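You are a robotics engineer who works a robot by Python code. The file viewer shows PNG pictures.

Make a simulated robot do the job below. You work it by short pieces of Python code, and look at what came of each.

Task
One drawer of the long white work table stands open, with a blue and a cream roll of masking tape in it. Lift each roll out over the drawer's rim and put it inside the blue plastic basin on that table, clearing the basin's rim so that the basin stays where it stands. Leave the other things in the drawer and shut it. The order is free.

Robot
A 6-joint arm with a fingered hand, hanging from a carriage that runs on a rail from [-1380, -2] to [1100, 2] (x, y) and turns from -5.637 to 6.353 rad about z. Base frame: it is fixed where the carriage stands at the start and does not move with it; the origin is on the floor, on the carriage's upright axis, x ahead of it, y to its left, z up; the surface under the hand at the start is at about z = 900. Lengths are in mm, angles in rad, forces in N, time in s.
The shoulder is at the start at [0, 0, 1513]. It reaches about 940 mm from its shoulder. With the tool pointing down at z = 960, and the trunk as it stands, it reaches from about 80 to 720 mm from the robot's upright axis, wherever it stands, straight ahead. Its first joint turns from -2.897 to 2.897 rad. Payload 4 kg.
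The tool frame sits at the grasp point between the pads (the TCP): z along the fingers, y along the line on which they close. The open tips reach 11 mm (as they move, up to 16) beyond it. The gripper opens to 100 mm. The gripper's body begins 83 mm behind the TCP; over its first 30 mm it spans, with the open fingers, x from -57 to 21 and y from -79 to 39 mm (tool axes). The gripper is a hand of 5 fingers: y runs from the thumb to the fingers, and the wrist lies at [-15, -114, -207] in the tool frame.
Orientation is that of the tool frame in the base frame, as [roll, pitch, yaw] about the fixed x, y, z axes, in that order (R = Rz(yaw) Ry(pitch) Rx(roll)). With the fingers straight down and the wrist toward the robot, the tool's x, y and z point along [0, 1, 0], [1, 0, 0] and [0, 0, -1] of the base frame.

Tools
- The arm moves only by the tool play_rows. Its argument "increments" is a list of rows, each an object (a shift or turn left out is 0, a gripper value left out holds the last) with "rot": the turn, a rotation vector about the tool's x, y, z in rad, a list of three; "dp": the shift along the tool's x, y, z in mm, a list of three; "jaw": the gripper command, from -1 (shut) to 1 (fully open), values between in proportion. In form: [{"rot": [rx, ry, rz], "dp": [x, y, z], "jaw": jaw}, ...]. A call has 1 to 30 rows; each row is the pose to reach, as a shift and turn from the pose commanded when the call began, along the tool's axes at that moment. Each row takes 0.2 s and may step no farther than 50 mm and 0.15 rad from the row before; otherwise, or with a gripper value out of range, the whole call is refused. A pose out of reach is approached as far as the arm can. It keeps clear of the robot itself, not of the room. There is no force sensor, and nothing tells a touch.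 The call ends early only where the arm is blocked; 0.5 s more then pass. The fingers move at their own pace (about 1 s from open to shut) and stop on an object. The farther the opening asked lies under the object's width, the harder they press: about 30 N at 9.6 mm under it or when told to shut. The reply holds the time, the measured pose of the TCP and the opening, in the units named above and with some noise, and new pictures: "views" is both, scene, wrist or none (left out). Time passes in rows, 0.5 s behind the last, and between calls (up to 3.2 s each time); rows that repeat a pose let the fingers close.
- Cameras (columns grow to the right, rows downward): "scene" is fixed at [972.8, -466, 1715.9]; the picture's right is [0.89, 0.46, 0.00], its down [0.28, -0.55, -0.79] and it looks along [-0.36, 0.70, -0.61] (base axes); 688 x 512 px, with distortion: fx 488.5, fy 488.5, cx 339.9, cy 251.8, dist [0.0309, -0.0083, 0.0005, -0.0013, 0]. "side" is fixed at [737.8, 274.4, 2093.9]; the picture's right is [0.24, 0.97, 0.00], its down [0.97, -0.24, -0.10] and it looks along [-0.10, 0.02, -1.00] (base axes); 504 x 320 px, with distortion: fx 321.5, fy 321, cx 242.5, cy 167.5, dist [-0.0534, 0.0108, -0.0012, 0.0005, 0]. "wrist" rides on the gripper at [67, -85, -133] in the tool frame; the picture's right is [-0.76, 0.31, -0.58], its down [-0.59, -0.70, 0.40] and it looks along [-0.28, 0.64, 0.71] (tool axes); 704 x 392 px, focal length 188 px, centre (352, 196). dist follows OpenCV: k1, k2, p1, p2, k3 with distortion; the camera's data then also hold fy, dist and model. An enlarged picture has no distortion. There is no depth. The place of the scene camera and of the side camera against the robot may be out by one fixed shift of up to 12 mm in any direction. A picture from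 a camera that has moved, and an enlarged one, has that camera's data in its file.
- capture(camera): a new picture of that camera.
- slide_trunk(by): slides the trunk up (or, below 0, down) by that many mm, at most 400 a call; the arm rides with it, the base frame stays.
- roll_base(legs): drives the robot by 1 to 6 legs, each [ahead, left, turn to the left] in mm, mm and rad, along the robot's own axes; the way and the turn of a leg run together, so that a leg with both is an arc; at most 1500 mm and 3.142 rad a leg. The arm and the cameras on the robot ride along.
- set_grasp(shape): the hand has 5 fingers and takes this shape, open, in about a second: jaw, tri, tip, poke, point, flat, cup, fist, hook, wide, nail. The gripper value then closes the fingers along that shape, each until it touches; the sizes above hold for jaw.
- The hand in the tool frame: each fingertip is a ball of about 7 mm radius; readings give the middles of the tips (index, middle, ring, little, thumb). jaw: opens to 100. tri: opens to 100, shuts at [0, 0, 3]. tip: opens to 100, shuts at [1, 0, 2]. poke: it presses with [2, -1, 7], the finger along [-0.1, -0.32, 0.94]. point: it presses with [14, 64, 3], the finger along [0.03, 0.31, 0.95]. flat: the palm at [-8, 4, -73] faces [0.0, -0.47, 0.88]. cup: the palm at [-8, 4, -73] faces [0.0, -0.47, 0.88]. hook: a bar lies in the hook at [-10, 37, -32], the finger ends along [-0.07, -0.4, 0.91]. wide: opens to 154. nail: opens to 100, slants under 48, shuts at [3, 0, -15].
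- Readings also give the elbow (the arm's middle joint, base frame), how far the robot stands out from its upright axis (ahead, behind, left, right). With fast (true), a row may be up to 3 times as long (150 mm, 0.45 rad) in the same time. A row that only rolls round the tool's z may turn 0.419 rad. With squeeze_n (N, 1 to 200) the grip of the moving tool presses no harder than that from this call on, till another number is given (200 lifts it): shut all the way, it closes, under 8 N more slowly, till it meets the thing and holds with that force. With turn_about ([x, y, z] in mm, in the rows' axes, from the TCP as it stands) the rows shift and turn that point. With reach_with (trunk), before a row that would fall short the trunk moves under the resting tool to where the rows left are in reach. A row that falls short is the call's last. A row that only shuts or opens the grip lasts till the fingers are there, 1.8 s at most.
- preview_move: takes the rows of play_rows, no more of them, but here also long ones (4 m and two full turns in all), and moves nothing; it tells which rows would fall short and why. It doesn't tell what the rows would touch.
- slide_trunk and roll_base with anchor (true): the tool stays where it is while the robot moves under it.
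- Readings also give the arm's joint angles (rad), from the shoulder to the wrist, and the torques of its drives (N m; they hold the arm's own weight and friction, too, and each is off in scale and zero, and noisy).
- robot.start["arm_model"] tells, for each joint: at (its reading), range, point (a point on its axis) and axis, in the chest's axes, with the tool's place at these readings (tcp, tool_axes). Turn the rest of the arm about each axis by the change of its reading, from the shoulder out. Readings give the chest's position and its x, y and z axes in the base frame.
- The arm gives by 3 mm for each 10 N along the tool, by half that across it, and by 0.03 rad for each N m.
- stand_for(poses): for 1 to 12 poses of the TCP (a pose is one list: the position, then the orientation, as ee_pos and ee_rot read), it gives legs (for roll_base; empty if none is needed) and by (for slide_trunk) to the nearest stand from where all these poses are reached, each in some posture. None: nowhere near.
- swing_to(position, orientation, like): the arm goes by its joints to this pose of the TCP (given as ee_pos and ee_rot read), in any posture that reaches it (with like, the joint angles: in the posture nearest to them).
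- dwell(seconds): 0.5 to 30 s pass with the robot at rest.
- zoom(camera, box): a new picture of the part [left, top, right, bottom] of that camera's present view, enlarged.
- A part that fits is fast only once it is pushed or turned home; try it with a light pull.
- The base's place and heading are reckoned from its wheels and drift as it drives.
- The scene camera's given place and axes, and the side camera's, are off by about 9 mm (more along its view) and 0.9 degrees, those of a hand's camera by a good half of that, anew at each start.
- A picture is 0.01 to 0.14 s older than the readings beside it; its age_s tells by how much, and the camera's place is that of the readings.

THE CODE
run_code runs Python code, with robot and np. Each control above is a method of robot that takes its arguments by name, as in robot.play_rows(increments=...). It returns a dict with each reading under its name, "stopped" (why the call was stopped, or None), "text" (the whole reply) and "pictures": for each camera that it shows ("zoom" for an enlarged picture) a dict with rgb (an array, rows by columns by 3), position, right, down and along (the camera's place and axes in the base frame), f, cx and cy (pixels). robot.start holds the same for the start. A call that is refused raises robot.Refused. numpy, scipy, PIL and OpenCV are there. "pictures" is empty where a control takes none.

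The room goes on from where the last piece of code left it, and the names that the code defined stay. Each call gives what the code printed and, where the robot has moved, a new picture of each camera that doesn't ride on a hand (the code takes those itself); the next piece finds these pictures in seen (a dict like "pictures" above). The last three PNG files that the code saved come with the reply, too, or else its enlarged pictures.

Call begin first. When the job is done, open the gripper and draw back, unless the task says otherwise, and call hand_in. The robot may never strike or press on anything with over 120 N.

Request:
begin()

```text
The code runs in /workdir/runs/start0.
time: 0.0
ee_pos: [492.0, 444.0, 1274.0]
ee_rot: [3.141, -0.001, 1.57]
finger_gap: 99.7
shape: jaw
fingertips: [[5.3, 55.4, 0.6], [-10.6, 56.8, 3.4], [-28.6, 57.0, 1.0], [-42.9, 53.1, -20.9], [-0.2, -58.5, 2.8]]
joint angles: [-0.723, 0.974, 0.0, 1.276, -1.208, -2.011, 1.787]
joint torques: [0.69, 18.37, 0.21, 7.49, 0.26, 0.22, 0.07]
elbow: [247.6, 217.6, 1336.1]
trunk travel left (down, up): [-466.0, 134.0]
robot x, y, heading: [1.1, -2.3, 0.0]
stands out: [563.0, 100.0, 530.0, 100.0]
chest position: [-0.3, -0.8, 1514.7]
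chest axes: [[1.0, 0.0, 0.0], [0.0, 1.0, 0.0], [0.0, 0.0, 1.0]]
at 0 s; pictures: scene, side
```

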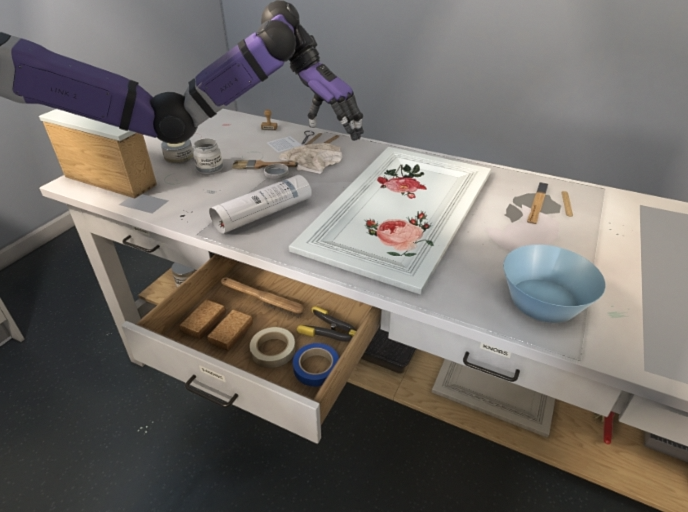

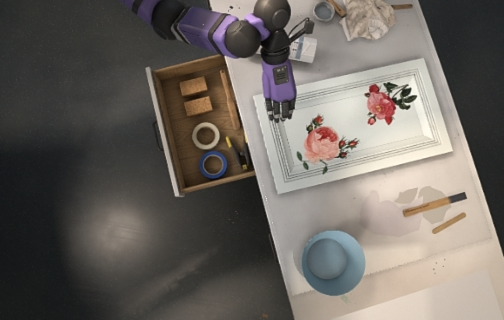

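```python
import json
s=robot.start
for k,v in s.items():
    if k not in('pictures','text'): print(k,v)
for c,p in s['pictures'].items():
    print(c,{k:(v if k!='rgb' else v.shape) for k,v in p.items()})
from PIL import Image
def save(p,name,sc=1):
    im=Image.fromarray(p['rgb'])
    if sc!=1: im=im.resize((int(im.width*sc),int(im.height*sc)),Image.LANCZOS)
    im.save(name)
z1=robot.zoom(camera='scene',box=[110,240,400,456]); save(z1['pictures']['zoom'],'z1.png')
z2=robot.zoom(camera='side',box=[130,45,290,205]); save(z2['pictures']['zoom'],'z2.png')
w=robot.capture(camera='wrist'); save(w['pictures']['wrist'],'w.png')
for z in (z1,z2): print({k:(v if k!='rgb' else v.shape) for k,v in z['pictures']['zoom'].items()})
print({k:(v if k!='rgb' else v.shape) for k,v in w['pictures']['wrist'].items()})
```

```text
stopped None
time 0.0
ee_pos [492.0, 444.0, 1274.0]
ee_rot [3.141, -0.001, 1.57]
finger_gap 99.7
shape jaw
fingertips [[5.3, 55.4, 0.6], [-10.6, 56.8, 3.4], [-28.6, 57.0, 1.0], [-42.9, 53.1, -20.9], [-0.2, -58.5, 2.8]]
joint angles [-0.723, 0.974, 0.0, 1.276, -1.208, -2.011, 1.787]
joint torques [0.69, 18.37, 0.21, 7.49, 0.26, 0.22, 0.07]
elbow [247.6, 217.6, 1336.1]
trunk travel left (down, up) [-466.0, 134.0]
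robot x, y, heading [1.1, -2.3, 0.0]
stands out [563.0, 100.0, 530.0, 100.0]
chest position [-0.3, -0.8, 1514.7]
chest axes [[1.0, 0.0, 0.0], [0.0, 1.0, 0.0], [0.0, 0.0, 1.0]]
arm_model {'at': [-0.72187, 0.97407, 0.0, 1.27671, -1.20794, -2.0101, 1.78652], 'range': [[-2.86234, 2.86234], [-1.15192, 2.16421], [0.0, 0.0], [0.03491, 2.56563], [-1.46608, 1.46608], [-2.00713, 2.00713], [-3.00197, 3.00197]], 'point': [[0.0, 0.0, 102.8], [0.0, 0.0, 0.0], [69.1, 60.9, -62.6], [246.3, 216.8, -177.5], [409.7, 360.7, -49.7], [377.6, 429.8, -32.3], [419.7, 429.8, -88.2]], 'axis': [[0.0, 0.0, -1.0], [0.6608, -0.7506, 0.0], [0.0, 0.0, 0.0], [0.6608, -0.7506, 0.0], [0.4719, 0.4155, -0.7776], [0.7802, 0.214, 0.5878], [0.6018, 0.0001, -0.7987]], 'slides': [False, False, False, False, False, False, False], 'tcp': [491.8, 444.8, -239.2], 'tool_axes': [[0.0, 1.0, 0.0001], [1.0, 0.0, -0.0001], [-0.0001, 0.0001, -1.0]]}
scene {'position': array([ 972.8, -466. , 1715.9]), 'right': array([0.8902, 0.4555, 0.    ]), 'down': array([ 0.2797, -0.5467, -0.7892]), 'along': array([-0.3595,  0.7026, -0.6141]), 'f': 488.5, 'cx': 339.9, 'cy': 251.8, 'fy': 488.5, 'dist': array([ 0.0309, -0.0083,  0.0005, -0.0013,  0.    ]), 'model': 'radial', 'age_s': 0.023, 'rgb': (512, 688, 3)}
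wrist {'position': array([ 406.5,  510.5, 1406.7]), 'right': array([ 0.3061, -0.7571,  0.577 ]), 'down': array([-0.7025, -0.5888, -0.3999]), 'along': array([ 0.6425, -0.283 , -0.7122]), 'f': 187.7, 'cx': 352.0, 'cy': 196.0, 'age_s': 0.043, 'rgb': (392, 704, 3)}
side {'position': array([ 737.8,  274.4, 2093.9]), 'right': array([0.2423, 0.9702, 0.    ]), 'down': array([ 0.9654, -0.2411, -0.0991]), 'along': array([-0.0961,  0.024 , -0.9951]), 'f': 321.5, 'cx': 242.5, 'cy': 167.5, 'fy': 321.0, 'dist': array([-0.0534,  0.0108, -0.0012,  0.0005,  0.    ]), 'model': 'radial', 'age_s': 0.02, 'rgb': (320, 504, 3)}
{'position': array([ 972.8, -466. , 1715.9]), 'right': array([0.8902, 0.4555, 0.    ]), 'down': array([ 0.2797, -0.5467, -0.7892]), 'along': array([-0.3595,  0.7026, -0.6141]), 'f': 1158.9, 'cx': 543.1, 'cy': 27.9, 'age_s': 0.023, 'rgb': (510, 688, 3)}
{'position': array([ 737.8,  274.4, 2093.9]), 'right': array([0.2423, 0.9702, 0.    ]), 'down': array([ 0.9654, -0.2411, -0.0991]), 'along': array([-0.0961,  0.024 , -0.9951]), 'f': 632.6, 'cx': 317.1, 'cy': 244.3, 'age_s': 0.02, 'rgb': (319, 504, 3)}
{'position': array([ 406.5,  510.5, 1406.7]), 'right': array([ 0.3061, -0.7571,  0.577 ]), 'down': array([-0.7025, -0.5888, -0.3999]), 'along': array([ 0.6425, -0.283 , -0.7122]), 'f': 187.7, 'cx': 352.0, 'cy': 196.0, 'age_s': 0.043, 'rgb': (392, 704, 3)}
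at 0 s; pictures: z1.png, z2.png, w.png
```

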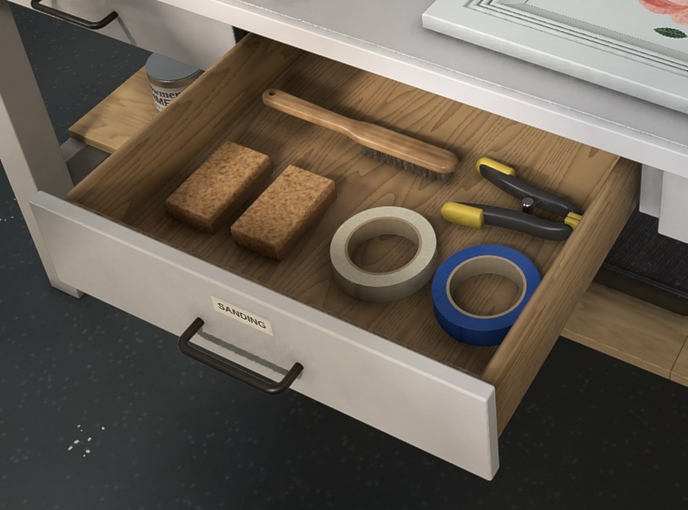

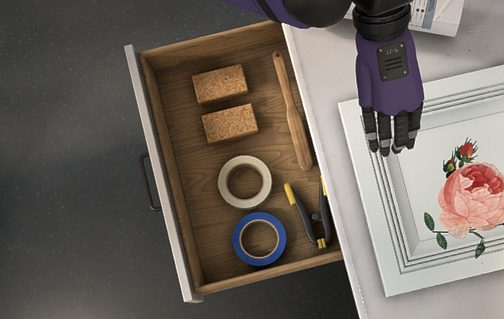

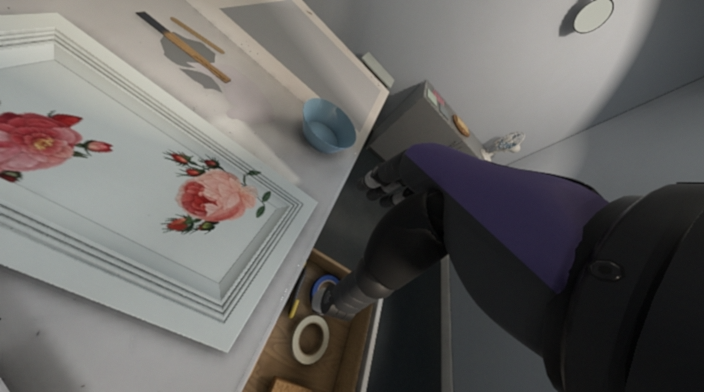

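```python
import cv2
from scipy.spatial.transform import Rotation as Rot
np.set_printoptions(precision=2,suppress=True)
def ray(p,u,v):
    fy=p.get('fy',p['f'])
    x=(u-p['cx'])/p['f']; y=(v-p['cy'])/fy
    if 'dist' in p and p['dist'] is not None:
        K=np.array([[p['f'],0,p['cx']],[0,fy,p['cy']],[0,0,1]])
        x,y=cv2.undistortPoints(np.array([[[u,v]]],float),K,np.array(p['dist'],float))[0,0]
    d=np.array(p['along'])+x*np.array(p['right'])+y*np.array(p['down'])
    return np.array(p['position'],float),d/np.linalg.norm(d)
def onz(p,u,v,z):
    o,d=ray(p,u,v); return o+d*(z-o[2])/d[2]
def tri(*obs):
    A=np.zeros((3,3));b=np.zeros(3);rs=[]
    for p,u,v in obs:
        o,d=ray(p,u,v);M=np.eye(3)-np.outer(d,d);A+=M;b+=M@o;rs.append((o,M))
    X=np.linalg.solve(A,b)
    return X,[round(float(np.linalg.norm(M@(X-o))),1) for o,M in rs]
def proj(p,X):
    X=np.atleast_2d(np.array(X,float))-np.array(p['position'])
    c=np.stack([X@p['right'],X@p['down'],X@p['along']],1)
    fy=p.get('fy',p['f'])
    K=np.array([[p['f'],0,p['cx']],[0,fy,p['cy']],[0,0,1]])
    d=np.array(p['dist'],float) if 'dist' in p and p['dist'] is not None else np.zeros(5)
    return cv2.projectPoints(c,np.zeros(3),np.zeros(3),K,d)[0][:,0]
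def zoom(cam,box,name=None,sc=1):
    p=robot.zoom(camera=cam,box=box)['pictures']['zoom']
    if name: save(p,name,sc)
    return p
A=zoom('scene',[235,300,365,397],'a.png',1.5)
B=zoom('side',[165,110,275,200],'b.png',2)
C=zoom('scene',[480,225,620,330],'c.png',1.5)
```

```text
at 0 s; pictures: a.png, b.png, c.png
```

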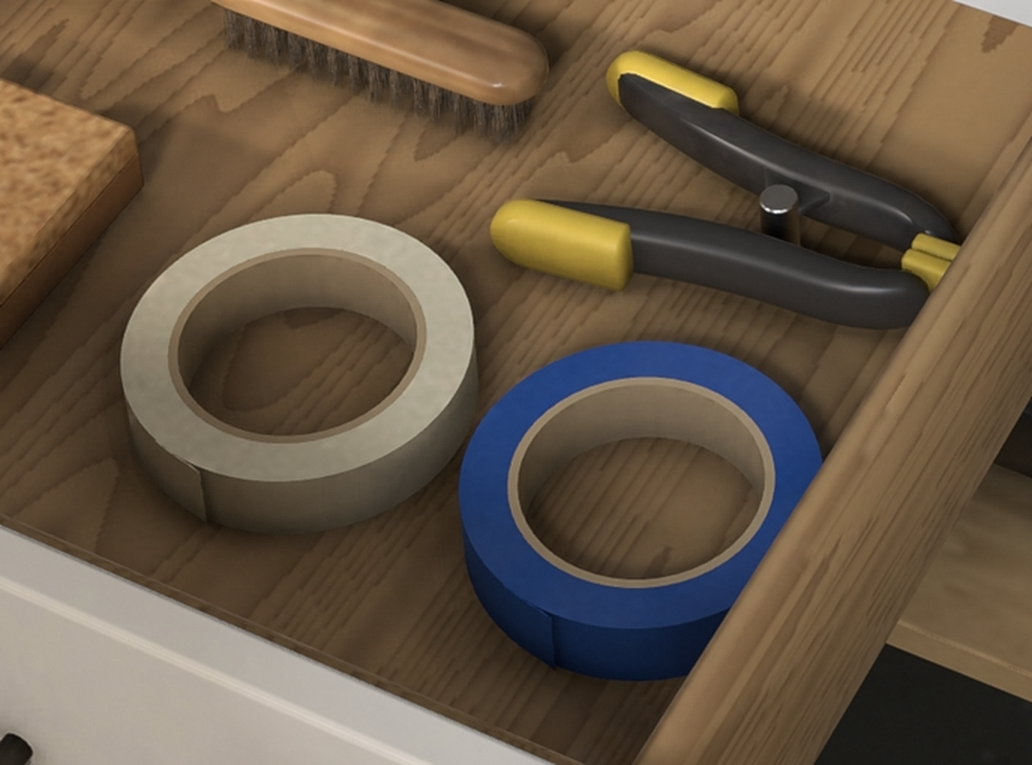

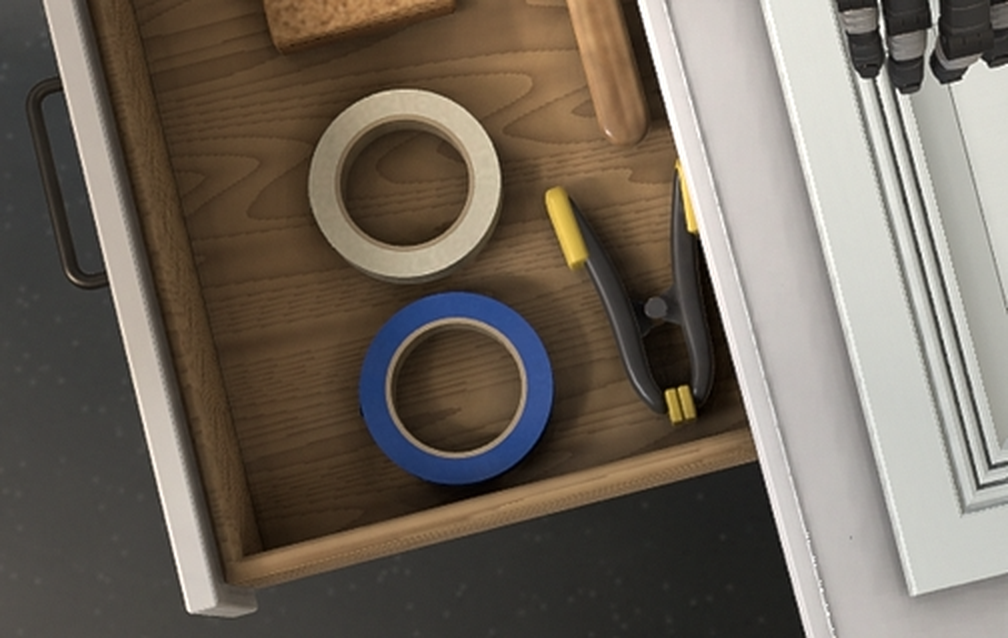

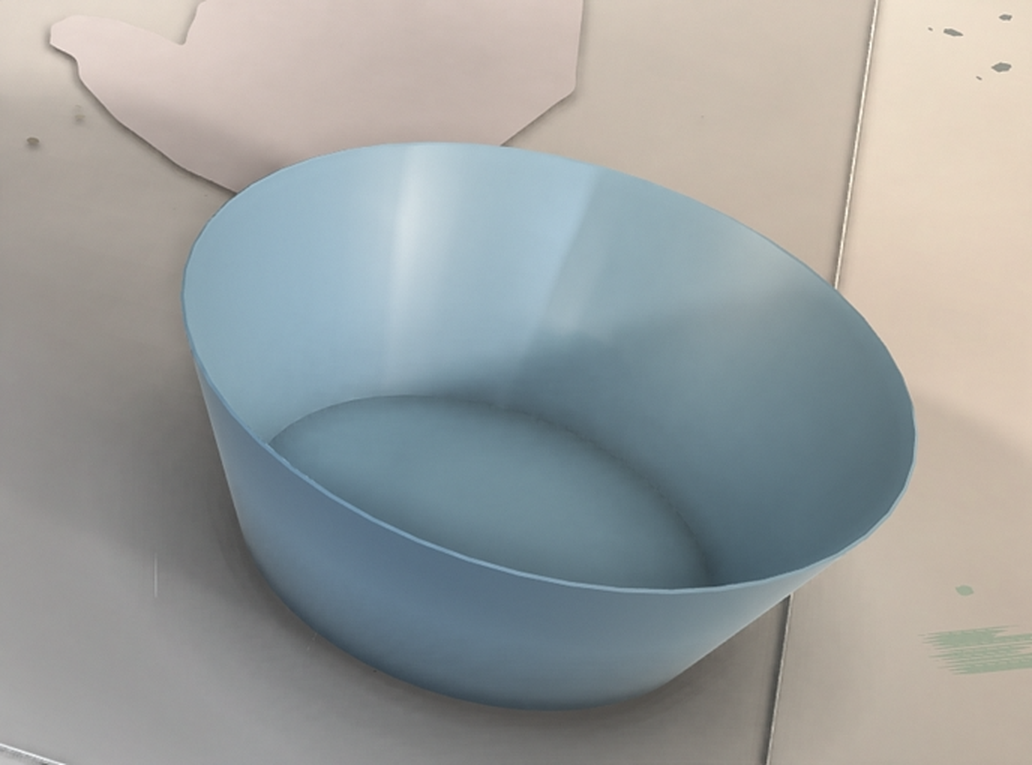

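```python
def a(u,v): return (A,u/1.5,v/1.5)
def b(u,v): return (B,u/2,v/2)
print('cream',tri(a(298,345),b(404,182)))
print('blue',tri(a(642,482),b(456,387)))
print('pin',tri(a(779,198),b(656,307)))
Z1=z1['pictures']['zoom'];Z2=z2['pictures']['zoom']
print('front corner R',tri((Z1,490,388),(Z2,190,302)))
print('front corner L',tri((Z1,35,197),(Z2,129,46)))
print('side top R front',tri((Z1,486,376),b(232,572)))
for nm,(uv) in dict(c=[(121,362),(474,330),(320,214),(280,481)],ci=[(179,355),(416,335),(310,255),(285,435)],bl=[(460,490),(650,341),(630,628)],bi=[(519,485),(764,480),(645,386),(640,579)]).items():
    print(nm,[onz(*a(*q),z=795) for q in uv])
D=zoom('side',[280,210,390,310],'d.png',2)
E=zoom('scene',[165,350,335,450],'e.png',1.5)
F=zoom('scene',[270,240,450,350],'f.png',1.5)
```

```text
cream (array([446.29, 190.79, 783.52]), [1.0, 1.0])
blue (array([571.07, 191.98, 784.43]), [0.4, 0.4])
pin (array([553.4 , 316.1 , 784.14]), [0.2, 0.2])
front corner R (array([666.56,  38.42, 870.16]), [2.3, 2.3])
front corner L (array([134.77,  32.69, 855.86]), [1.6, 1.6])
side top R front (array([649.68,  54.55, 856.77]), [0.8, 0.8])
c [array([408.52, 152.  , 795.  ]), array([499.52, 213.3 , 795.  ]), array([429.32, 233.  , 795.  ]), array([478.63, 135.21, 795.  ])]
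ci [array([422.96, 162.59, 795.  ]), array([484.4 , 203.24, 795.  ]), array([436.27, 216.49, 795.  ]), array([470.12, 150.82, 795.  ])]
bl [array([528.77, 157.01, 795.  ]), array([550.93, 234.51, 795.  ]), array([599.25, 136.17, 795.  ])]
bi [array([543.61, 166.74, 795.  ]), array([608.45, 202.06, 795.  ]), array([558.48, 217.84, 795.  ]), array([593.22, 152.84, 795.  ])]
at 0 s; pictures: d.png, e.png, f.png
```

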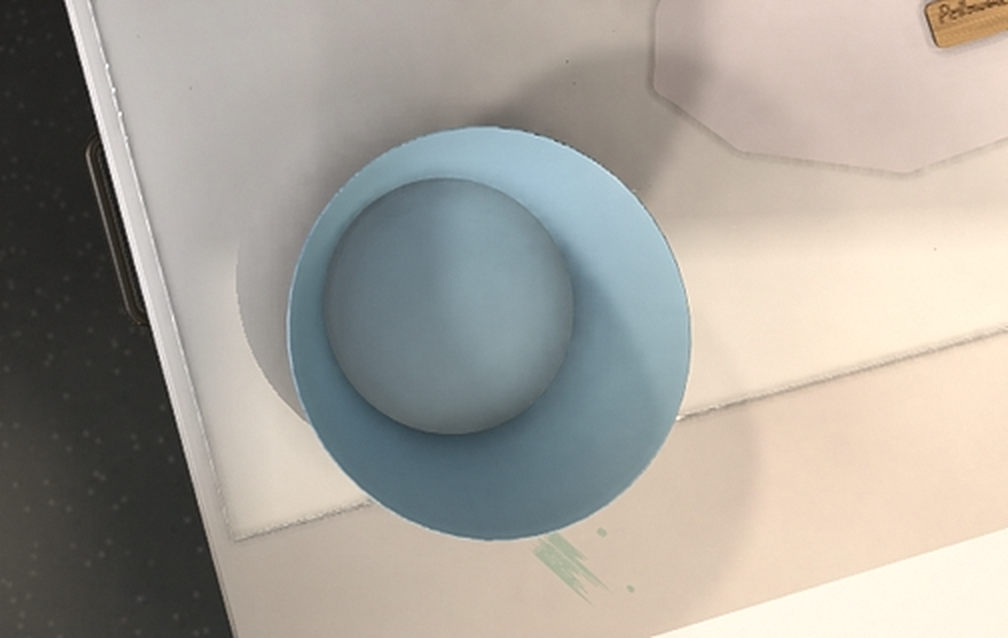

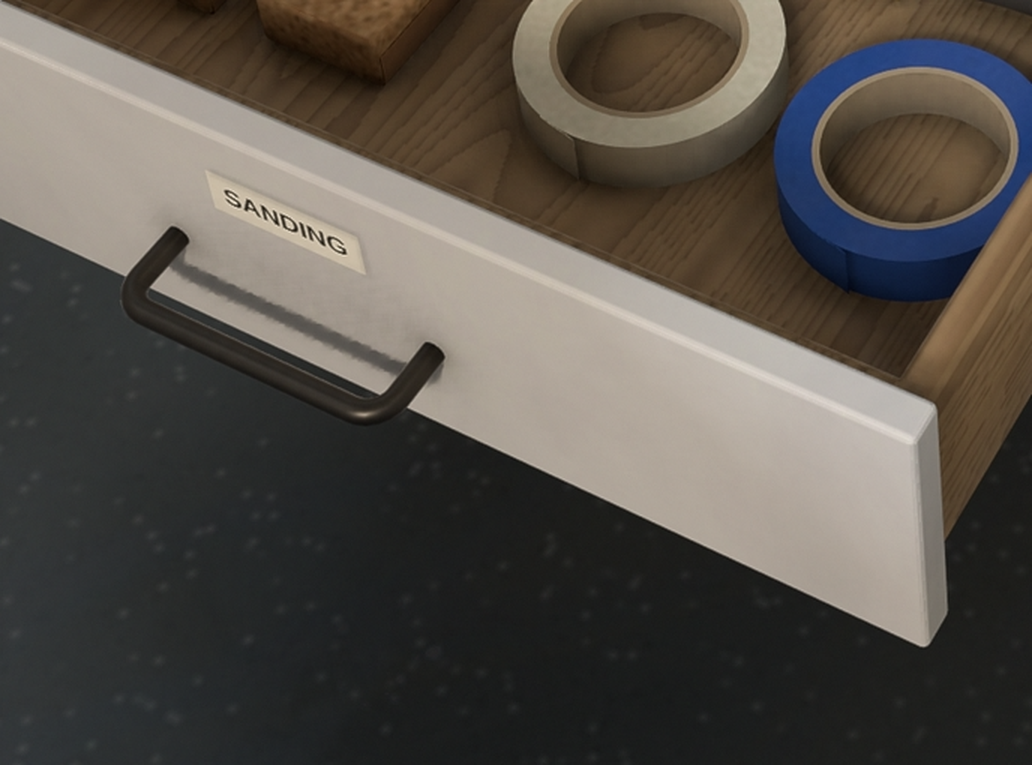

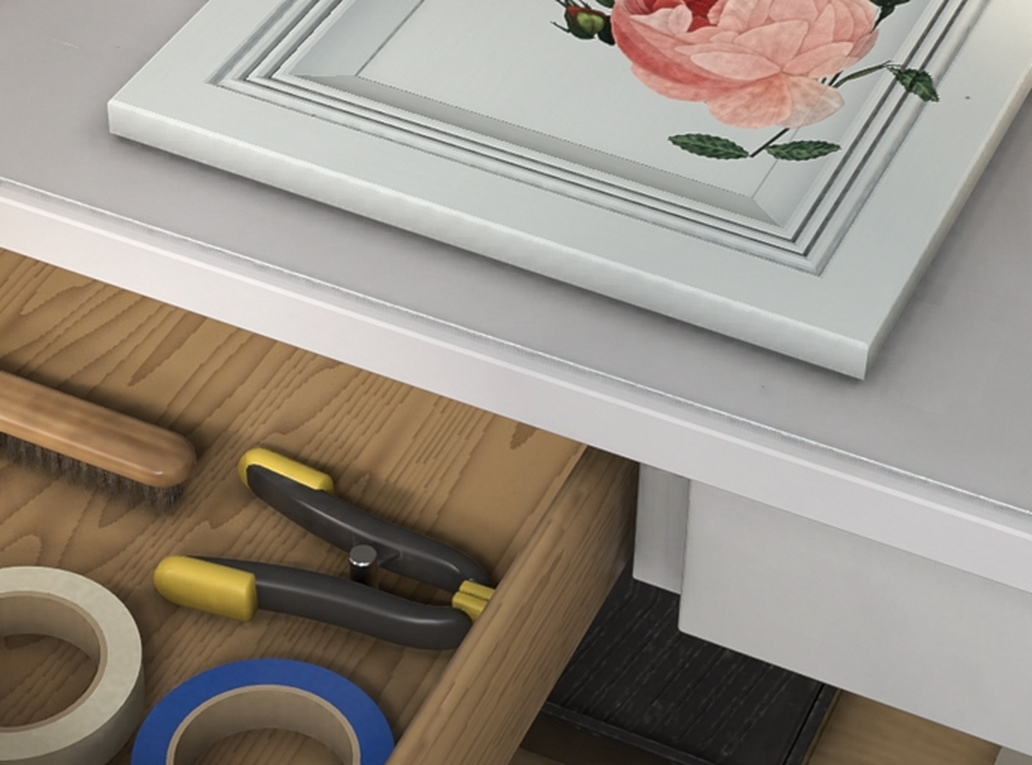

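```python
def c(u,v): return (C,u/1.5,v/1.5)
def d(u,v): return (D,u/2,v/2)
def e(u,v): return (E,u/1.5,v/1.5)
def f(u,v): return (F,u/1.5,v/1.5)
print('green dot',tri(c(964,590),d(602,532)))
print('speck',tri(f(763,386),b(851,537)))
print('door corner',tri(f(868,345),b(913,594)))
print('handle R foot',tri(e(432,352),b(104,281)))
print('handle L foot',tri(e(176,237),b(60,85)))
print('handle R bend',tri(e(368,411),b(77,279)))
print('handle L bend',tri(e(135,300),b(35,97)))
print('front R top outer',tri(e(912,443),b(189,612)))
from scipy.optimize import least_squares
def fitcircle(obs,x0):
    def res(x):
        return [np.linalg.norm(onz(*o,z=x[2])[:2]-x[:2])-x[3] for o in obs]
    r=least_squares(res,x0); return r.x,np.abs(r.fun).max()
rim=[c(183,295),c(420,143),c(915,430),c(680,592),c(400,532),c(760,236),c(236,193),c(840,552),d(288,330),d(490,126),d(691,330),d(490,540),d(350,480),d(636,192)]
print('rim',fitcircle(rim,[1030,490,990,120]))
bot=[c(272,440),c(420,396),c(600,450),c(708,575),d(326,305),d(448,178),d(573,305),d(450,434)]
print('bottom',fitcircle(bot,[1030,490,900,80]))
print('cream out',fitcircle([a(121,362),a(474,330),a(320,214),a(280,481),b(309,182),b(404,89),b(501,182),b(404,277)],[446,190,784,55]))
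print('cream in',fitcircle([a(179,355),a(416,335),a(310,255),a(285,435),b(341,182),b(404,120),b(468,182),b(404,245)],[446,190,784,38]))
print('blue out',fitcircle([a(460,490),a(650,341),a(630,628),a(818,450),b(360,387),b(456,292),b(553,387),b(456,484)],[571,190,784,55]))
print('blue in',fitcircle([a(519,485),a(764,480),a(645,386),a(640,579),b(392,387),b(456,324),b(521,387),b(456,452)],[571,190,784,38]))
# tape edge height
p=onz(*a(552,616),z=784);print(p)
for z in (750,754,758,762): print(z,onz(*a(555,668),z=z))
print('table edge',[onz(*f(*q),z=900) for q in [(0,190),(1032,528)]],[onz(*b(*q),z=900) for q in [(640,0),(806,636)]])
print('side wall top',[onz(*b(*q),z=857) for q in [(245,557),(748,430),(240,585),(755,458)]])
print('front wall',[onz(*b(*q),z=857) for q in [(222,540),(88,20)]])
```

```text
green dot (array([1165.72,  572.56,  902.33]), [2.5, 2.5])
speck (array([712.46, 382.14, 900.8 ]), [0.7, 0.7])
door corner (array([749.21, 403.96, 921.81]), [0.6, 0.6])
handle R foot (array([468.8 ,  13.46, 808.84]), [3.6, 3.6])
handle L foot (array([349.95,  13.32, 805.06]), [3.9, 3.9])
handle R bend (array([456.74,  -6.87, 790.31]), [0.2, 0.2])
handle L bend (array([346.29,  -6.96, 788.15]), [1.8, 1.8])
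front R top outer (array([664.85,  28.15, 864.12]), [0.0, 0.0])
rim (array([1018.47,  520.85,  986.55,  109.41]), np.float64(3.0869944457762557))
bottom (array([1019.92,  520.74,  904.41,   72.54]), np.float64(3.0047418450596695))
cream out (array([446.56, 191.18, 784.19,  55.83]), np.float64(0.9284632470211491))
cream in (array([446.46, 190.97, 784.31,  37.3 ]), np.float64(0.7194046813608992))
blue out (array([571.22, 192.1 , 785.51,  55.66]), np.float64(0.5857906689318142))
blue in (array([571.35, 192.06, 785.28,  37.37]), np.float64(0.1580052201341502))
[572.18 136.64 784.  ]
750 [568.08 142.45 750.  ]
754 [569.76 139.93 754.  ]
758 [571.43 137.41 758.  ]
762 [573.11 134.89 762.  ]
table edge [array([349.4 , 346.02, 900.  ]), array([838.04, 353.97, 900.  ])] [array([405.27, 344.43, 900.  ]), array([757.63, 346.54, 900.  ])]
side wall top [array([642.71,  62.99, 857.  ]), array([641.78, 346.19, 857.  ]), array([656.89,  56.93, 857.  ]), array([657.63, 346.13, 857.  ])]
front wall [array([630.64,  52.9 , 857.  ]), array([329.7 ,  45.16, 857.  ])]
at 0 s; pictures: none, as the robot has not moved
```

```python
last=robot.start
def show(r):
    print('t',r['time'],'pos',r['ee_pos'],'rot',r['ee_rot'],'gap',r['finger_gap'],'stopped',r['stopped'])
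def jaw(j,n=2,**k):
    global last
    last=robot.play_rows(increments=[{'jaw':j}]*n,**k); return last
for sh in ('tip','tri','wide'):
    r=robot.set_grasp(shape=sh); print(sh,r['finger_gap'],r['fingertips'])
    for j in (0.5,0,-0.6):
        r=jaw(j); print('  ',j,r['finger_gap'],r['fingertips'])
        if j==0: zoom('scene',[270,20,400,150],sh+'.png')
print(r['text'])
```

```text
tip 99.3 [[1.7, 55.1, 1.2], [-9.5, -10.5, -30.0], [-24.1, -15.2, -34.9], [-36.0, -13.1, -42.3], [-0.2, -58.5, 2.8]]
   0.5 74.5 [[-0.8, 43.4, 3.3], [-8.8, -11.8, -32.7], [-24.4, -16.4, -41.1], [-33.6, -16.1, -48.2], [0.0, -42.9, 3.0]]
   0 51.8 [[0.5, 31.6, 4.0], [-8.8, -11.8, -32.7], [-24.4, -16.4, -41.1], [-33.6, -16.1, -48.2], [-0.7, -34.0, 3.5]]
   -0.6 25.0 [[1.1, 17.4, 2.6], [-9.1, -12.3, -31.8], [-24.4, -16.4, -41.1], [-34.1, -16.4, -49.5], [-0.2, -18.2, 3.1]]
tri 98.4 [[6.8, 54.2, 0.2], [-8.7, 53.9, 4.4], [-24.4, -16.4, -41.1], [-34.1, -16.4, -49.5], [0.1, -56.7, 3.0]]
   0.5 73.7 [[9.0, 43.6, 2.6], [-8.7, 43.7, 3.7], [-24.4, -16.4, -41.1], [-33.0, -15.6, -49.5], [-0.4, -44.7, 3.3]]
   0 50.2 [[7.9, 31.7, 3.6], [-8.4, 32.0, 4.2], [-22.7, -16.2, -41.2], [-34.0, -16.3, -49.4], [0.1, -31.5, 3.4]]
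   -0.6 18.6 [[9.3, 16.6, 3.5], [-9.2, 16.8, 4.2], [-22.7, -17.3, -41.4], [-33.2, -15.5, -49.4], [-0.4, -17.8, 2.8]]
wide 151.0 [[6.2, 81.4, -19.0], [-10.0, 79.4, -12.6], [-27.7, 76.2, -13.5], [-48.2, 69.0, -34.2], [-1.6, -83.5, -12.2]]
   0.5 114.6 [[6.1, 61.7, -3.9], [-10.5, 64.1, -0.4], [-27.1, 66.2, -4.1], [-43.3, 61.2, -26.3], [-0.1, -63.1, 0.8]]
   0 77.6 [[5.5, 45.2, 2.9], [-11.0, 45.6, 3.6], [-26.8, 46.4, -0.3], [-43.2, 45.8, -17.1], [0.1, -45.4, 2.9]]
   -0.6 33.2 [[6.1, 22.4, 4.3], [-10.7, 22.9, 3.5], [-27.2, 22.5, 0.3], [-43.6, 25.2, -10.8], [-0.6, -22.4, 3.2]]
time: 16.2
ee_pos: [492.0, 444.0, 1274.0]
ee_rot: [3.141, -0.001, 1.57]
finger_gap: 33.2
shape: wide
fingertips: [[6.1, 22.4, 4.3], [-10.7, 22.9, 3.5], [-27.2, 22.5, 0.3], [-43.6, 25.2, -10.8], [-0.6, -22.4, 3.2]]
joint angles: [-0.723, 0.974, 0.0, 1.276, -1.208, -2.011, 1.787]
joint torques: [-0.18, 18.04, 0.17, 8.77, 0.2, 0.02, -0.09]
elbow: [247.6, 217.6, 1336.1]
joints allow a turn about the tool's z of: [0.0, -0.349]
trunk travel left (down, up): [-466.0, 134.0]
robot x, y, heading: [1.1, -2.3, 0.0]
stands out: [549.0, 100.0, 530.0, 100.0]
chest position: [-0.3, -0.8, 1514.7]
chest axes: [[1.0, 0.0, 0.0], [0.0, 1.0, 0.0], [0.0, 0.0, 1.0]]
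at 16 s; pictures: scene, side, tip.png, tri.png, wide.png
```

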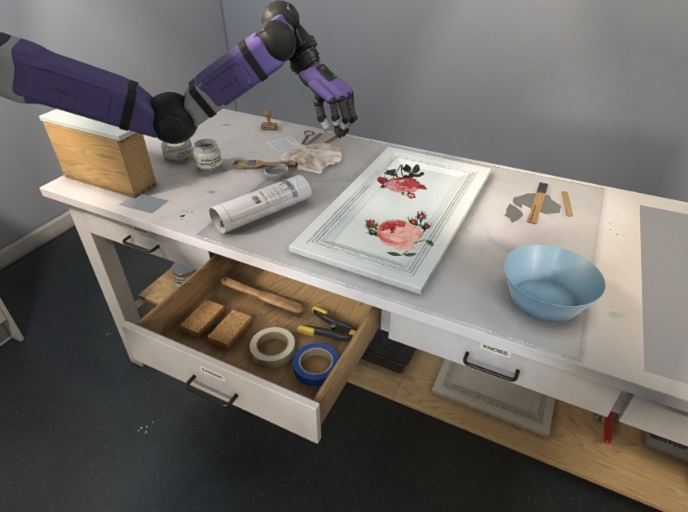

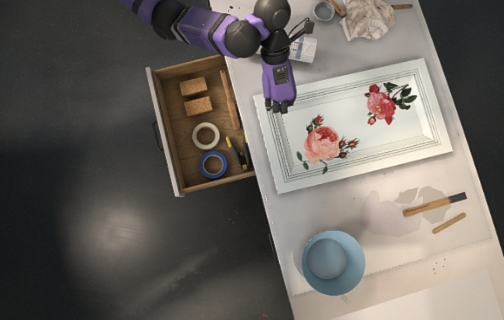

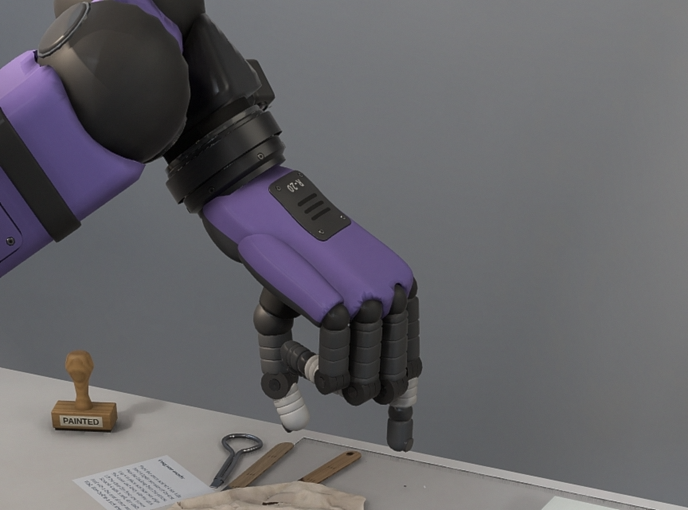

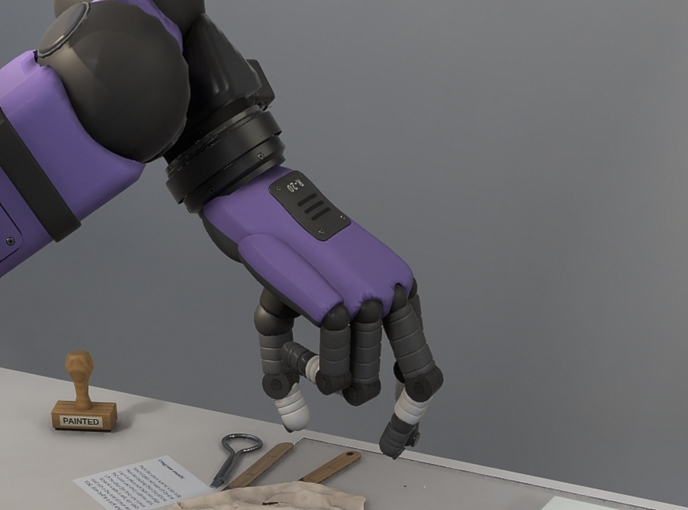

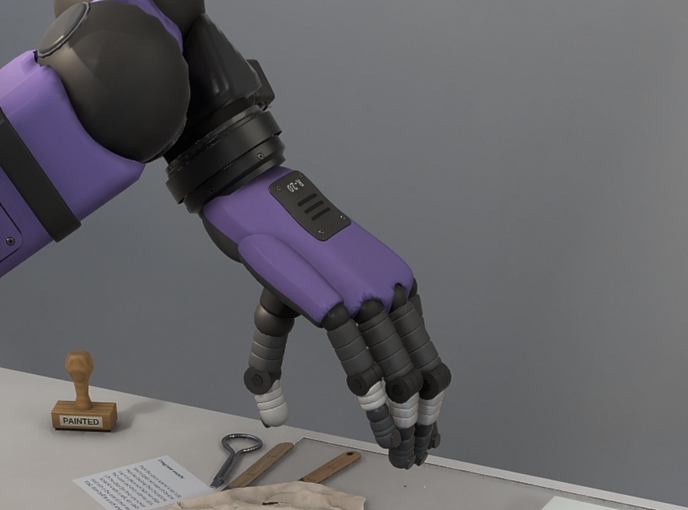

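```python
r=robot.set_grasp(shape='tri'); last=r
AM=robot.start['arm_model']
def fk(q,chest=np.zeros(3),head=0.0):
    T=np.eye(4);pts=[]
    for i in range(7):
        pts.append((T@np.r_[AM['point'][i],1])[:3])
        ax=np.array(AM['axis'][i],float)
        if np.linalg.norm(ax)<.5: continue
        R=Rot.from_rotvec(ax/np.linalg.norm(ax)*(q[i]-AM['at'][i])).as_matrix();p=np.array(AM['point'][i])
        M=np.eye(4);M[:3,:3]=R;M[:3,3]=p-R@p;T=T@M
    Rz=Rot.from_euler('z',head).as_matrix()
    return Rz@(T@np.r_[AM['tcp'],1])[:3]+chest,Rz@T[:3,:3]@np.array(AM['tool_axes']).T,np.array(pts)@Rz.T+chest
def ik(p,R,chest,q0,head=0.0):
    idx=[0,1,3,4,5,6]
    def res(x):
        q=np.zeros(7);q[idx]=x;P,RR,_=fk(q,chest,head)
        return np.r_[P-p,300*Rot.from_matrix(RR@R.T).as_rotvec()]
    rg=np.array(AM['range'])[idx]
    x0=np.clip(np.array(q0)[idx],rg[:,0]+1e-3,rg[:,1]-1e-3)
    s=least_squares(res,x0,bounds=(rg[:,0],rg[:,1]));q=np.zeros(7);q[idx]=s.x
    return q,np.linalg.norm(s.fun)
def Rdown(deg,tilt=0):
    # tool y heading deg in base; tilt about tool x
    return (Rot.from_euler('xyz',[np.pi,0,np.radians(deg+90)])*Rot.from_rotvec([np.radians(tilt),0,0])).as_matrix()
def cur():
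    return np.array(last['ee_pos'],float),Rot.from_euler('xyz',last['ee_rot']).as_matrix()
def rows_to(p,R=None,step=30,rstep=0.1,j=None,hold=1):
    p0,R0=cur()
    if R is None:R=R0
    dp=R0.T@(np.array(p,float)-p0);rv=Rot.from_matrix(R0.T@R).as_rotvec()
    n=int(max(1,np.ceil(np.linalg.norm(dp)/step),np.ceil(np.linalg.norm(rv)/rstep)))
    rows=[]
    for i in list(range(1,n+1))+[n]*hold:
        row={'dp':(dp*i/n).tolist(),'rot':(rv*i/n).tolist()}
        if j is not None: row['jaw']=j
        rows.append(row)
    return rows
def go(p,R=None,step=30,rstep=0.1,j=None,hold=1,**k):
    global last
    rows=rows_to(p,R,step,rstep,j,hold)
    assert len(rows)<=30,len(rows)
    last=robot.play_rows(increments=rows,**k);show(last);print('   q',last['joint angles'],'elbow',last['elbow'],'chest',last['chest position'],'tau',last['joint torques']);return last
print(Rdown(0))
q0=last['joint angles']
for cz in (1514,1400,1300):
  for p,dg,cx in (((405,170,1000),25,0),((405,170,770),25,0),((528,176,770),20,0),((528,176,1080),20,0),((990,484,1080),52,620),((990,484,917),52,620)):
    ch=np.array([cx,0,cz]);q,er=ik(np.array(p),Rdown(dg),ch,[-0.4,0.5,0,1.0,0,-1.0,1.0]);print(cz,p,q,round(er,1),fk(q,ch)[2][3])
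print(robot.preview_move(increments=rows_to((405,170,1050),Rdown(25)))['text'])
print('block',[onz(*b(*q),z=788) for q in [(278,45),(455,5)]])
```

```text
[[ 0.  1.  0.]
 [ 1. -0. -0.]
 [ 0.  0. -1.]]
1514 (405, 170, 1000) [-0.26 -0.08  0.    1.97 -0.32 -1.24  0.17] 0.0 [   5.91    1.56 1140.99]
1514 (405, 170, 770) [-0.32  0.01  0.    1.15 -0.08 -0.51 -0.05] 0.0 [  39.47   12.97 1143.26]
1514 (528, 176, 770) [-0.27  0.46  0.    0.49 -0.05 -0.31 -0.05] 0.0 [ 191.14   53.33 1198.1 ]
1514 (528, 176, 1080) [-0.18  0.31  0.    1.76 -0.62 -1.39  0.48] 0.0 [ 145.09   26.02 1171.3 ]
1514 (990, 484, 1080) [-0.88  0.4   0.    1.59 -0.08 -1.34  0.06] 0.0 [ 735.47  138.87 1187.57]
1514 (990, 484, 917) [-0.89  0.37  0.    1.13 -0.02 -0.86 -0.  ] 0.0 [ 727.56  131.98 1182.06]
1400 (405, 170, 1000) [-0.41  0.04  0.    2.22  0.32 -1.61 -0.34] 0.0 [  46.87   20.54 1030.47]
1400 (405, 170, 770) [-0.31 -0.1   0.    1.63 -0.12 -0.89 -0.01] 0.0 [   0.54    0.15 1026.94]
1400 (528, 176, 770) [-0.27  0.23  0.    1.24 -0.07 -0.82 -0.01] 0.0 [ 116.6    32.01 1047.08]
1400 (528, 176, 1080) [-0.31  0.43  0.    1.94  0.16 -1.73 -0.19] 0.0 [ 179.77   57.22 1078.16]
1400 (990, 484, 1080) [-0.9   0.54  0.    1.75  0.06 -1.64 -0.07] 0.0 [ 758.43  174.52 1100.75]
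1400 (990, 484, 917) [-0.88  0.37  0.    1.48 -0.04 -1.21  0.02] 0.0 [ 727.8   131.35 1067.89]
1300 (405, 170, 1000) [-0.37  0.23  0.    2.36  0.12 -1.95 -0.16] 0.0 [114.65  43.84 947.71]
1300 (405, 170, 770) [-0.28 -0.1   0.    1.93 -0.26 -1.19  0.11] 0.0 [  2.04   0.55 926.95]
1300 (528, 176, 770) [-0.26  0.21  0.    1.57 -0.13 -1.13  0.05] 0.0 [111.46  29.37 945.2 ]
1300 (528, 176, 1080) [-0.3   0.63  0.    2.    0.08 -1.98 -0.12] 0.0 [ 237.16   72.09 1021.2 ]
1300 (990, 484, 1080) [-0.89  0.71  0.    1.8   0.03 -1.87 -0.04] 0.0 [ 789.98  211.74 1044.18]
1300 (990, 484, 917) [-0.79  0.5   0.    1.63 -0.72 -1.46  0.62] 0.0 [769.08 149.19 992.28]
would fall short: row 13, 14 (row 13: the arm can't take that pose from this posture; short by 25.0 mm and 0.035 rad; another posture of the arm reaches the last pose; with reach_with the robot looks for a place from which the rows are in reach)
fingertips at the last pose, as now bent (base frame): [[451.0, 202.0, 1050.0], [459.0, 186.0, 1046.0], [401.0, 142.0, 1088.0], [407.0, 133.0, 1092.0], [353.0, 146.0, 1047.0]]
block [array([348.74, 137.64, 788.  ]), array([350.56, 244.39, 788.  ])]
at 17 s; pictures: scene, side
```

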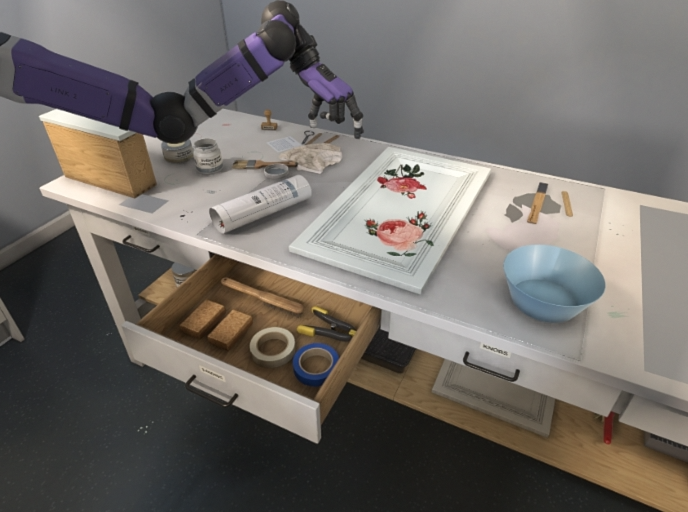

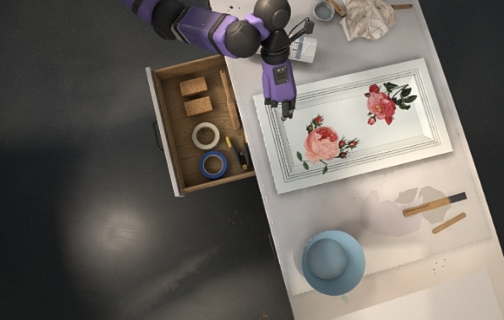

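```python
ch=np.array(last['chest position'])
pt=np.array([405,170,1020.]);Rt=Rdown(25)
q1,er=ik(pt,Rt,ch,[-0.26,-0.08,0,1.97,-0.32,-1.24,0.17]);print(q1,er)
q0=np.array(last['joint angles'])
for t in np.linspace(0,1,9):
    P,RR,pts=fk(q0+(q1-q0)*t,ch);print(P,pts[3],pts[5])
def eul(R): return Rot.from_matrix(R).as_euler('xyz').tolist()
last=robot.swing_to(position=pt.tolist(),orientation=eul(Rt),like=q1.tolist());print(last['text'])
```

```text
[-0.24 -0.06  0.    2.02 -0.45 -1.29  0.28] 4.814677862290664e-13
[ 491.01  444.32 1275.23] [ 245.75  216.27 1337.18] [ 376.89  429.49 1482.19]
[ 489.01  413.5  1221.1 ] [ 238.26  185.08 1296.27] [ 392.33  394.11 1436.4 ]
[ 483.69  381.39 1173.26] [ 223.78  152.8  1259.02] [ 400.83  354.94 1393.5 ]
[ 475.58  348.29 1131.75] [ 202.43  120.7  1226.07] [ 402.13  313.21 1354.13]
[ 465.14  314.35 1096.62] [ 174.61   90.01 1197.95] [ 396.22  270.16 1318.82]
[ 452.7   279.63 1067.87] [ 140.9    61.89 1175.14] [ 383.3   227.01 1288.07]
[ 438.5   244.09 1045.51] [ 102.14   37.38 1158.02] [ 363.81  184.94 1262.3 ]
[ 422.62  207.59 1029.55] [  59.32   17.36 1146.88] [ 338.38  145.   1241.82]
[ 405.  170. 1020.] [  13.59    2.5  1141.92] [ 307.82  108.13 1226.89]
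time: 20.4
ee_pos: [404.5, 170.7, 1019.6]
ee_rot: [3.139, -0.003, 2.007]
finger_gap: 99.4
shape: tri
fingertips: [[9.1, 55.3, 0.2], [-9.3, 56.5, 4.0], [-24.5, -17.4, -41.3], [-32.1, -16.3, -48.1], [0.2, -58.1, 2.9]]
joint angles: [-0.223, -0.059, 0.0, 2.023, -0.494, -1.297, 0.309]
joint torques: [0.89, 6.47, 0.79, 10.34, 0.31, 1.3, 0.03]
elbow: [16.5, 2.2, 1140.8]
trunk travel left (down, up): [-466.0, 134.0]
robot x, y, heading: [1.1, -2.3, 0.0]
stands out: [476.0, 94.0, 212.0, 94.0]
chest position: [0.5, -0.2, 1511.0]
chest axes: [[1.0, 0.0, -0.0001], [0.0, 1.0, 0.0001], [0.0001, -0.0001, 1.0]]
at 20 s; pictures: scene, side
```

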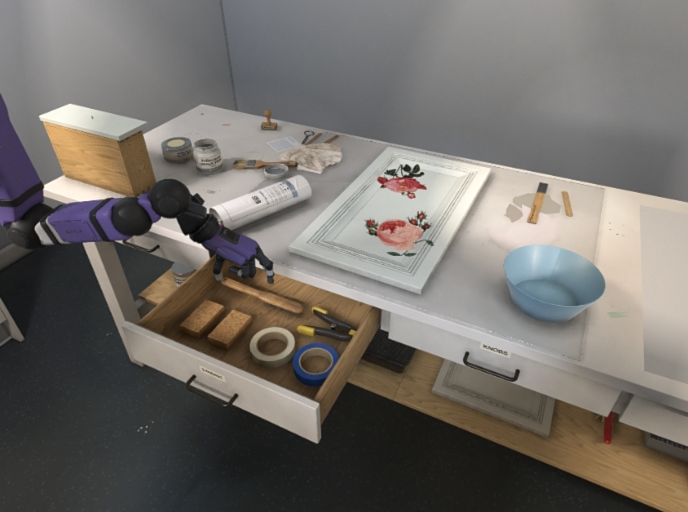

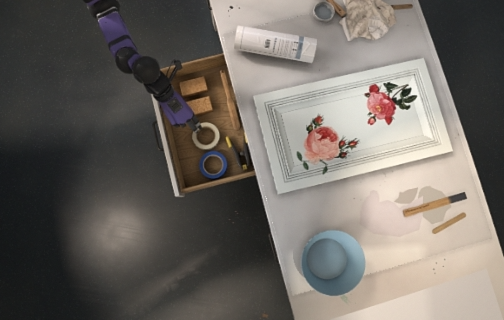

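```python
go((405,171,840),Rdown(25),j=0.0)
from PIL import ImageDraw
def tips():
    p,R=cur(); return np.array(last['fingertips'])@R.T+p
def mark(p,pts,name,sc=1.5,circ=[]):
    im=Image.fromarray(p['rgb']).resize((int(p['rgb'].shape[1]*sc),int(p['rgb'].shape[0]*sc)),Image.LANCZOS);dr=ImageDraw.Draw(im)
    if len(pts):
      for u,v in (proj(p,pts)+0.5)*sc: dr.ellipse([u-2,v-2,u+2,v+2],fill=(255,0,0))
    for cx,cy,cz,rr in circ:
        t=np.linspace(0,2*np.pi,40)
        for u,v in (proj(p,np.c_[cx+rr*np.cos(t),cy+rr*np.sin(t),cz+0*t])+0.5)*sc: dr.ellipse([u-1,v-1,u+1,v+1],fill=(0,255,0))
    im.save(name)
print(tips())
A2=zoom('scene',[205,270,345,375]);mark(A2,tips(),'a.png')
B2=zoom('side',[160,95,250,160]);mark(B2,tips(),'b.png',2)
W=robot.capture(camera='wrist')['pictures']['wrist'];mark(W,tips(),'w.png',1.7,circ=[(446.5,191,784,55.7),(446.5,191,784,37.3),(571.3,192,784,55.7)])
```

```text
t 22.3 pos [404.8, 170.8, 837.2] rot [-3.14, 0.007, 2.008] gap 49.3 stopped None
   q [-0.323, -0.073, 0.0, 1.471, -0.087, -0.754, -0.037] elbow [10.1, 1.1, 1139.0] chest [0.6, -0.3, 1511.0] tau [0.02, 6.66, 0.45, 11.23, 0.02, 1.45, -0.03]
[[429.59 190.96 832.5 ]
 [436.51 175.43 832.92]
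 [399.01 142.48 878.69]
 [405.03 135.29 885.35]
 [375.1  157.12 834.25]]
at 22 s; pictures: scene, side, a.png, b.png, w.png
```

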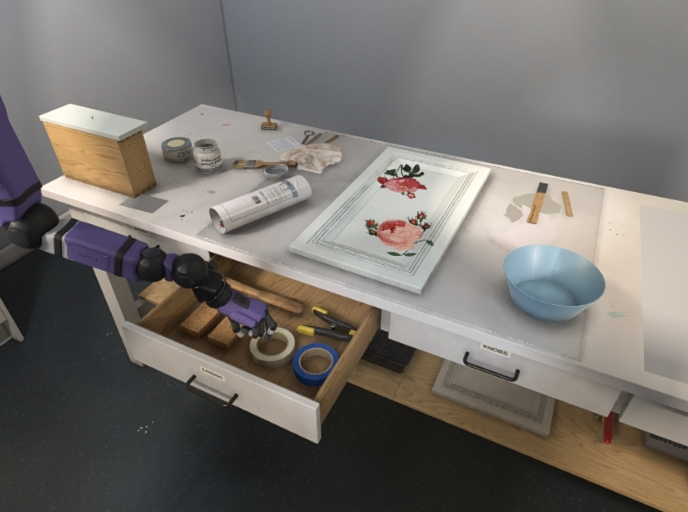

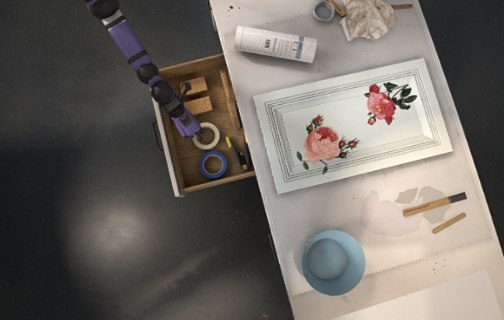

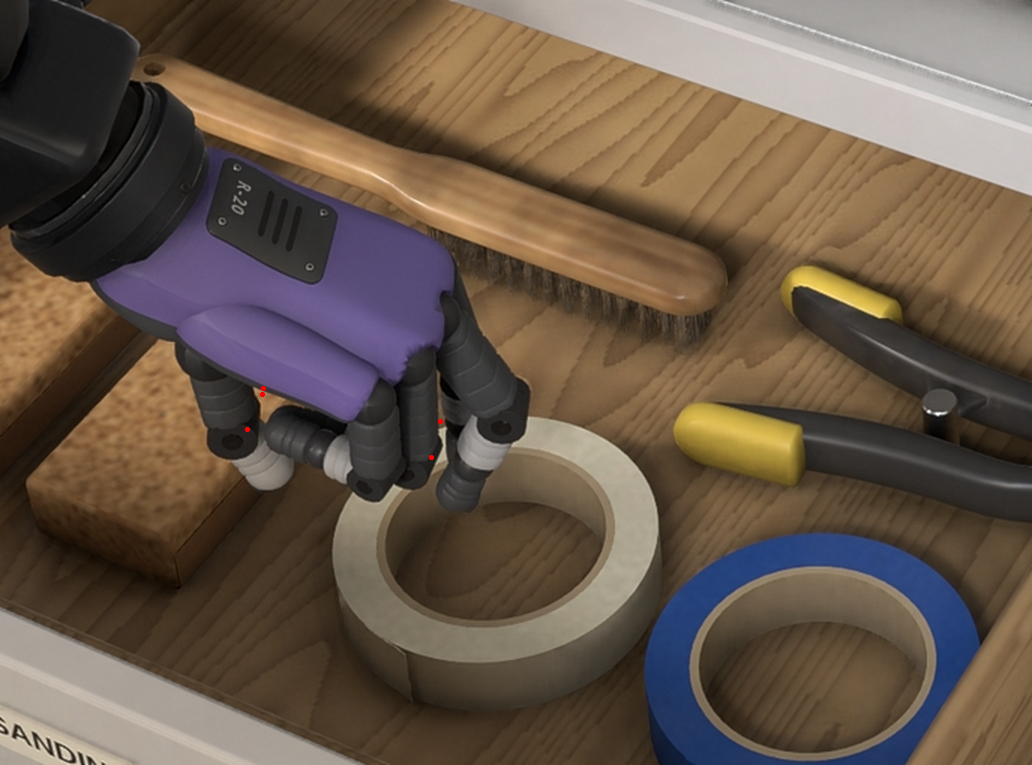

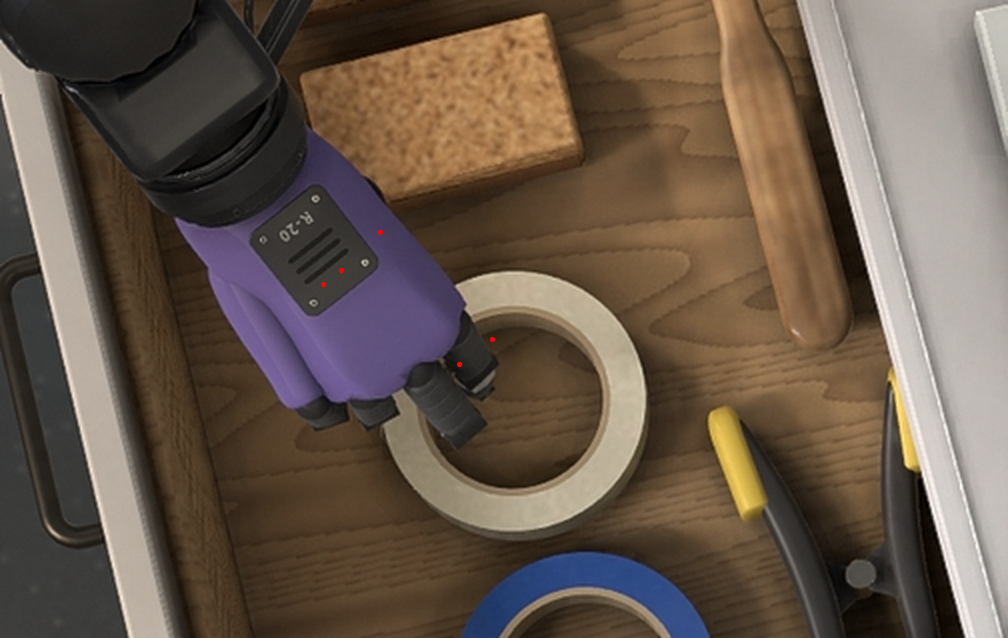

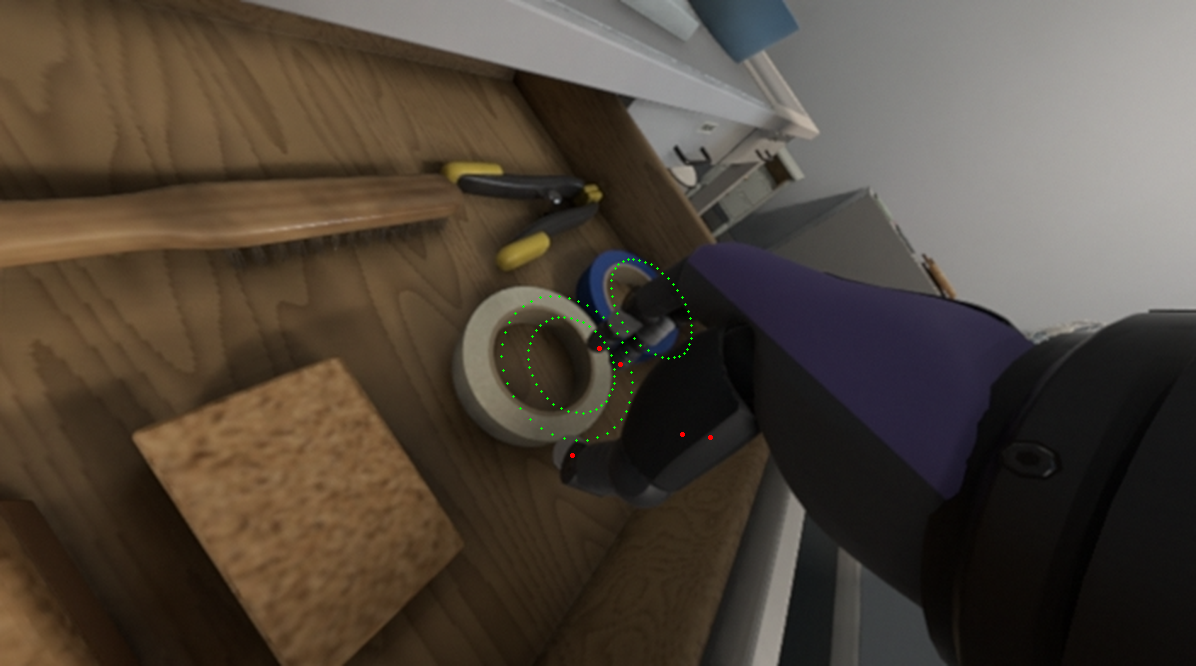

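```python
T2=tips()
W2=zoom('wrist',[240,80,440,300]);print({k:(v if k!='rgb' else v.shape) for k,v in W2.items()});mark(W2,T2,'w.png',2.5)
A2b=zoom('scene',[222,295,302,355]);mark(A2b,T2,'a.png',1.5)
```

```text
{'position': array([299.2, 196.3, 971.7]), 'right': array([ 0.6 , -0.55,  0.58]), 'down': array([-0.39, -0.83, -0.39]), 'along': array([ 0.7 ,  0.01, -0.71]), 'f': 334.4, 'cx': 373.4, 'cy': 206.7, 'age_s': 0.021, 'rgb': (392, 704, 3)}
at 22 s; pictures: w.png, a.png
```

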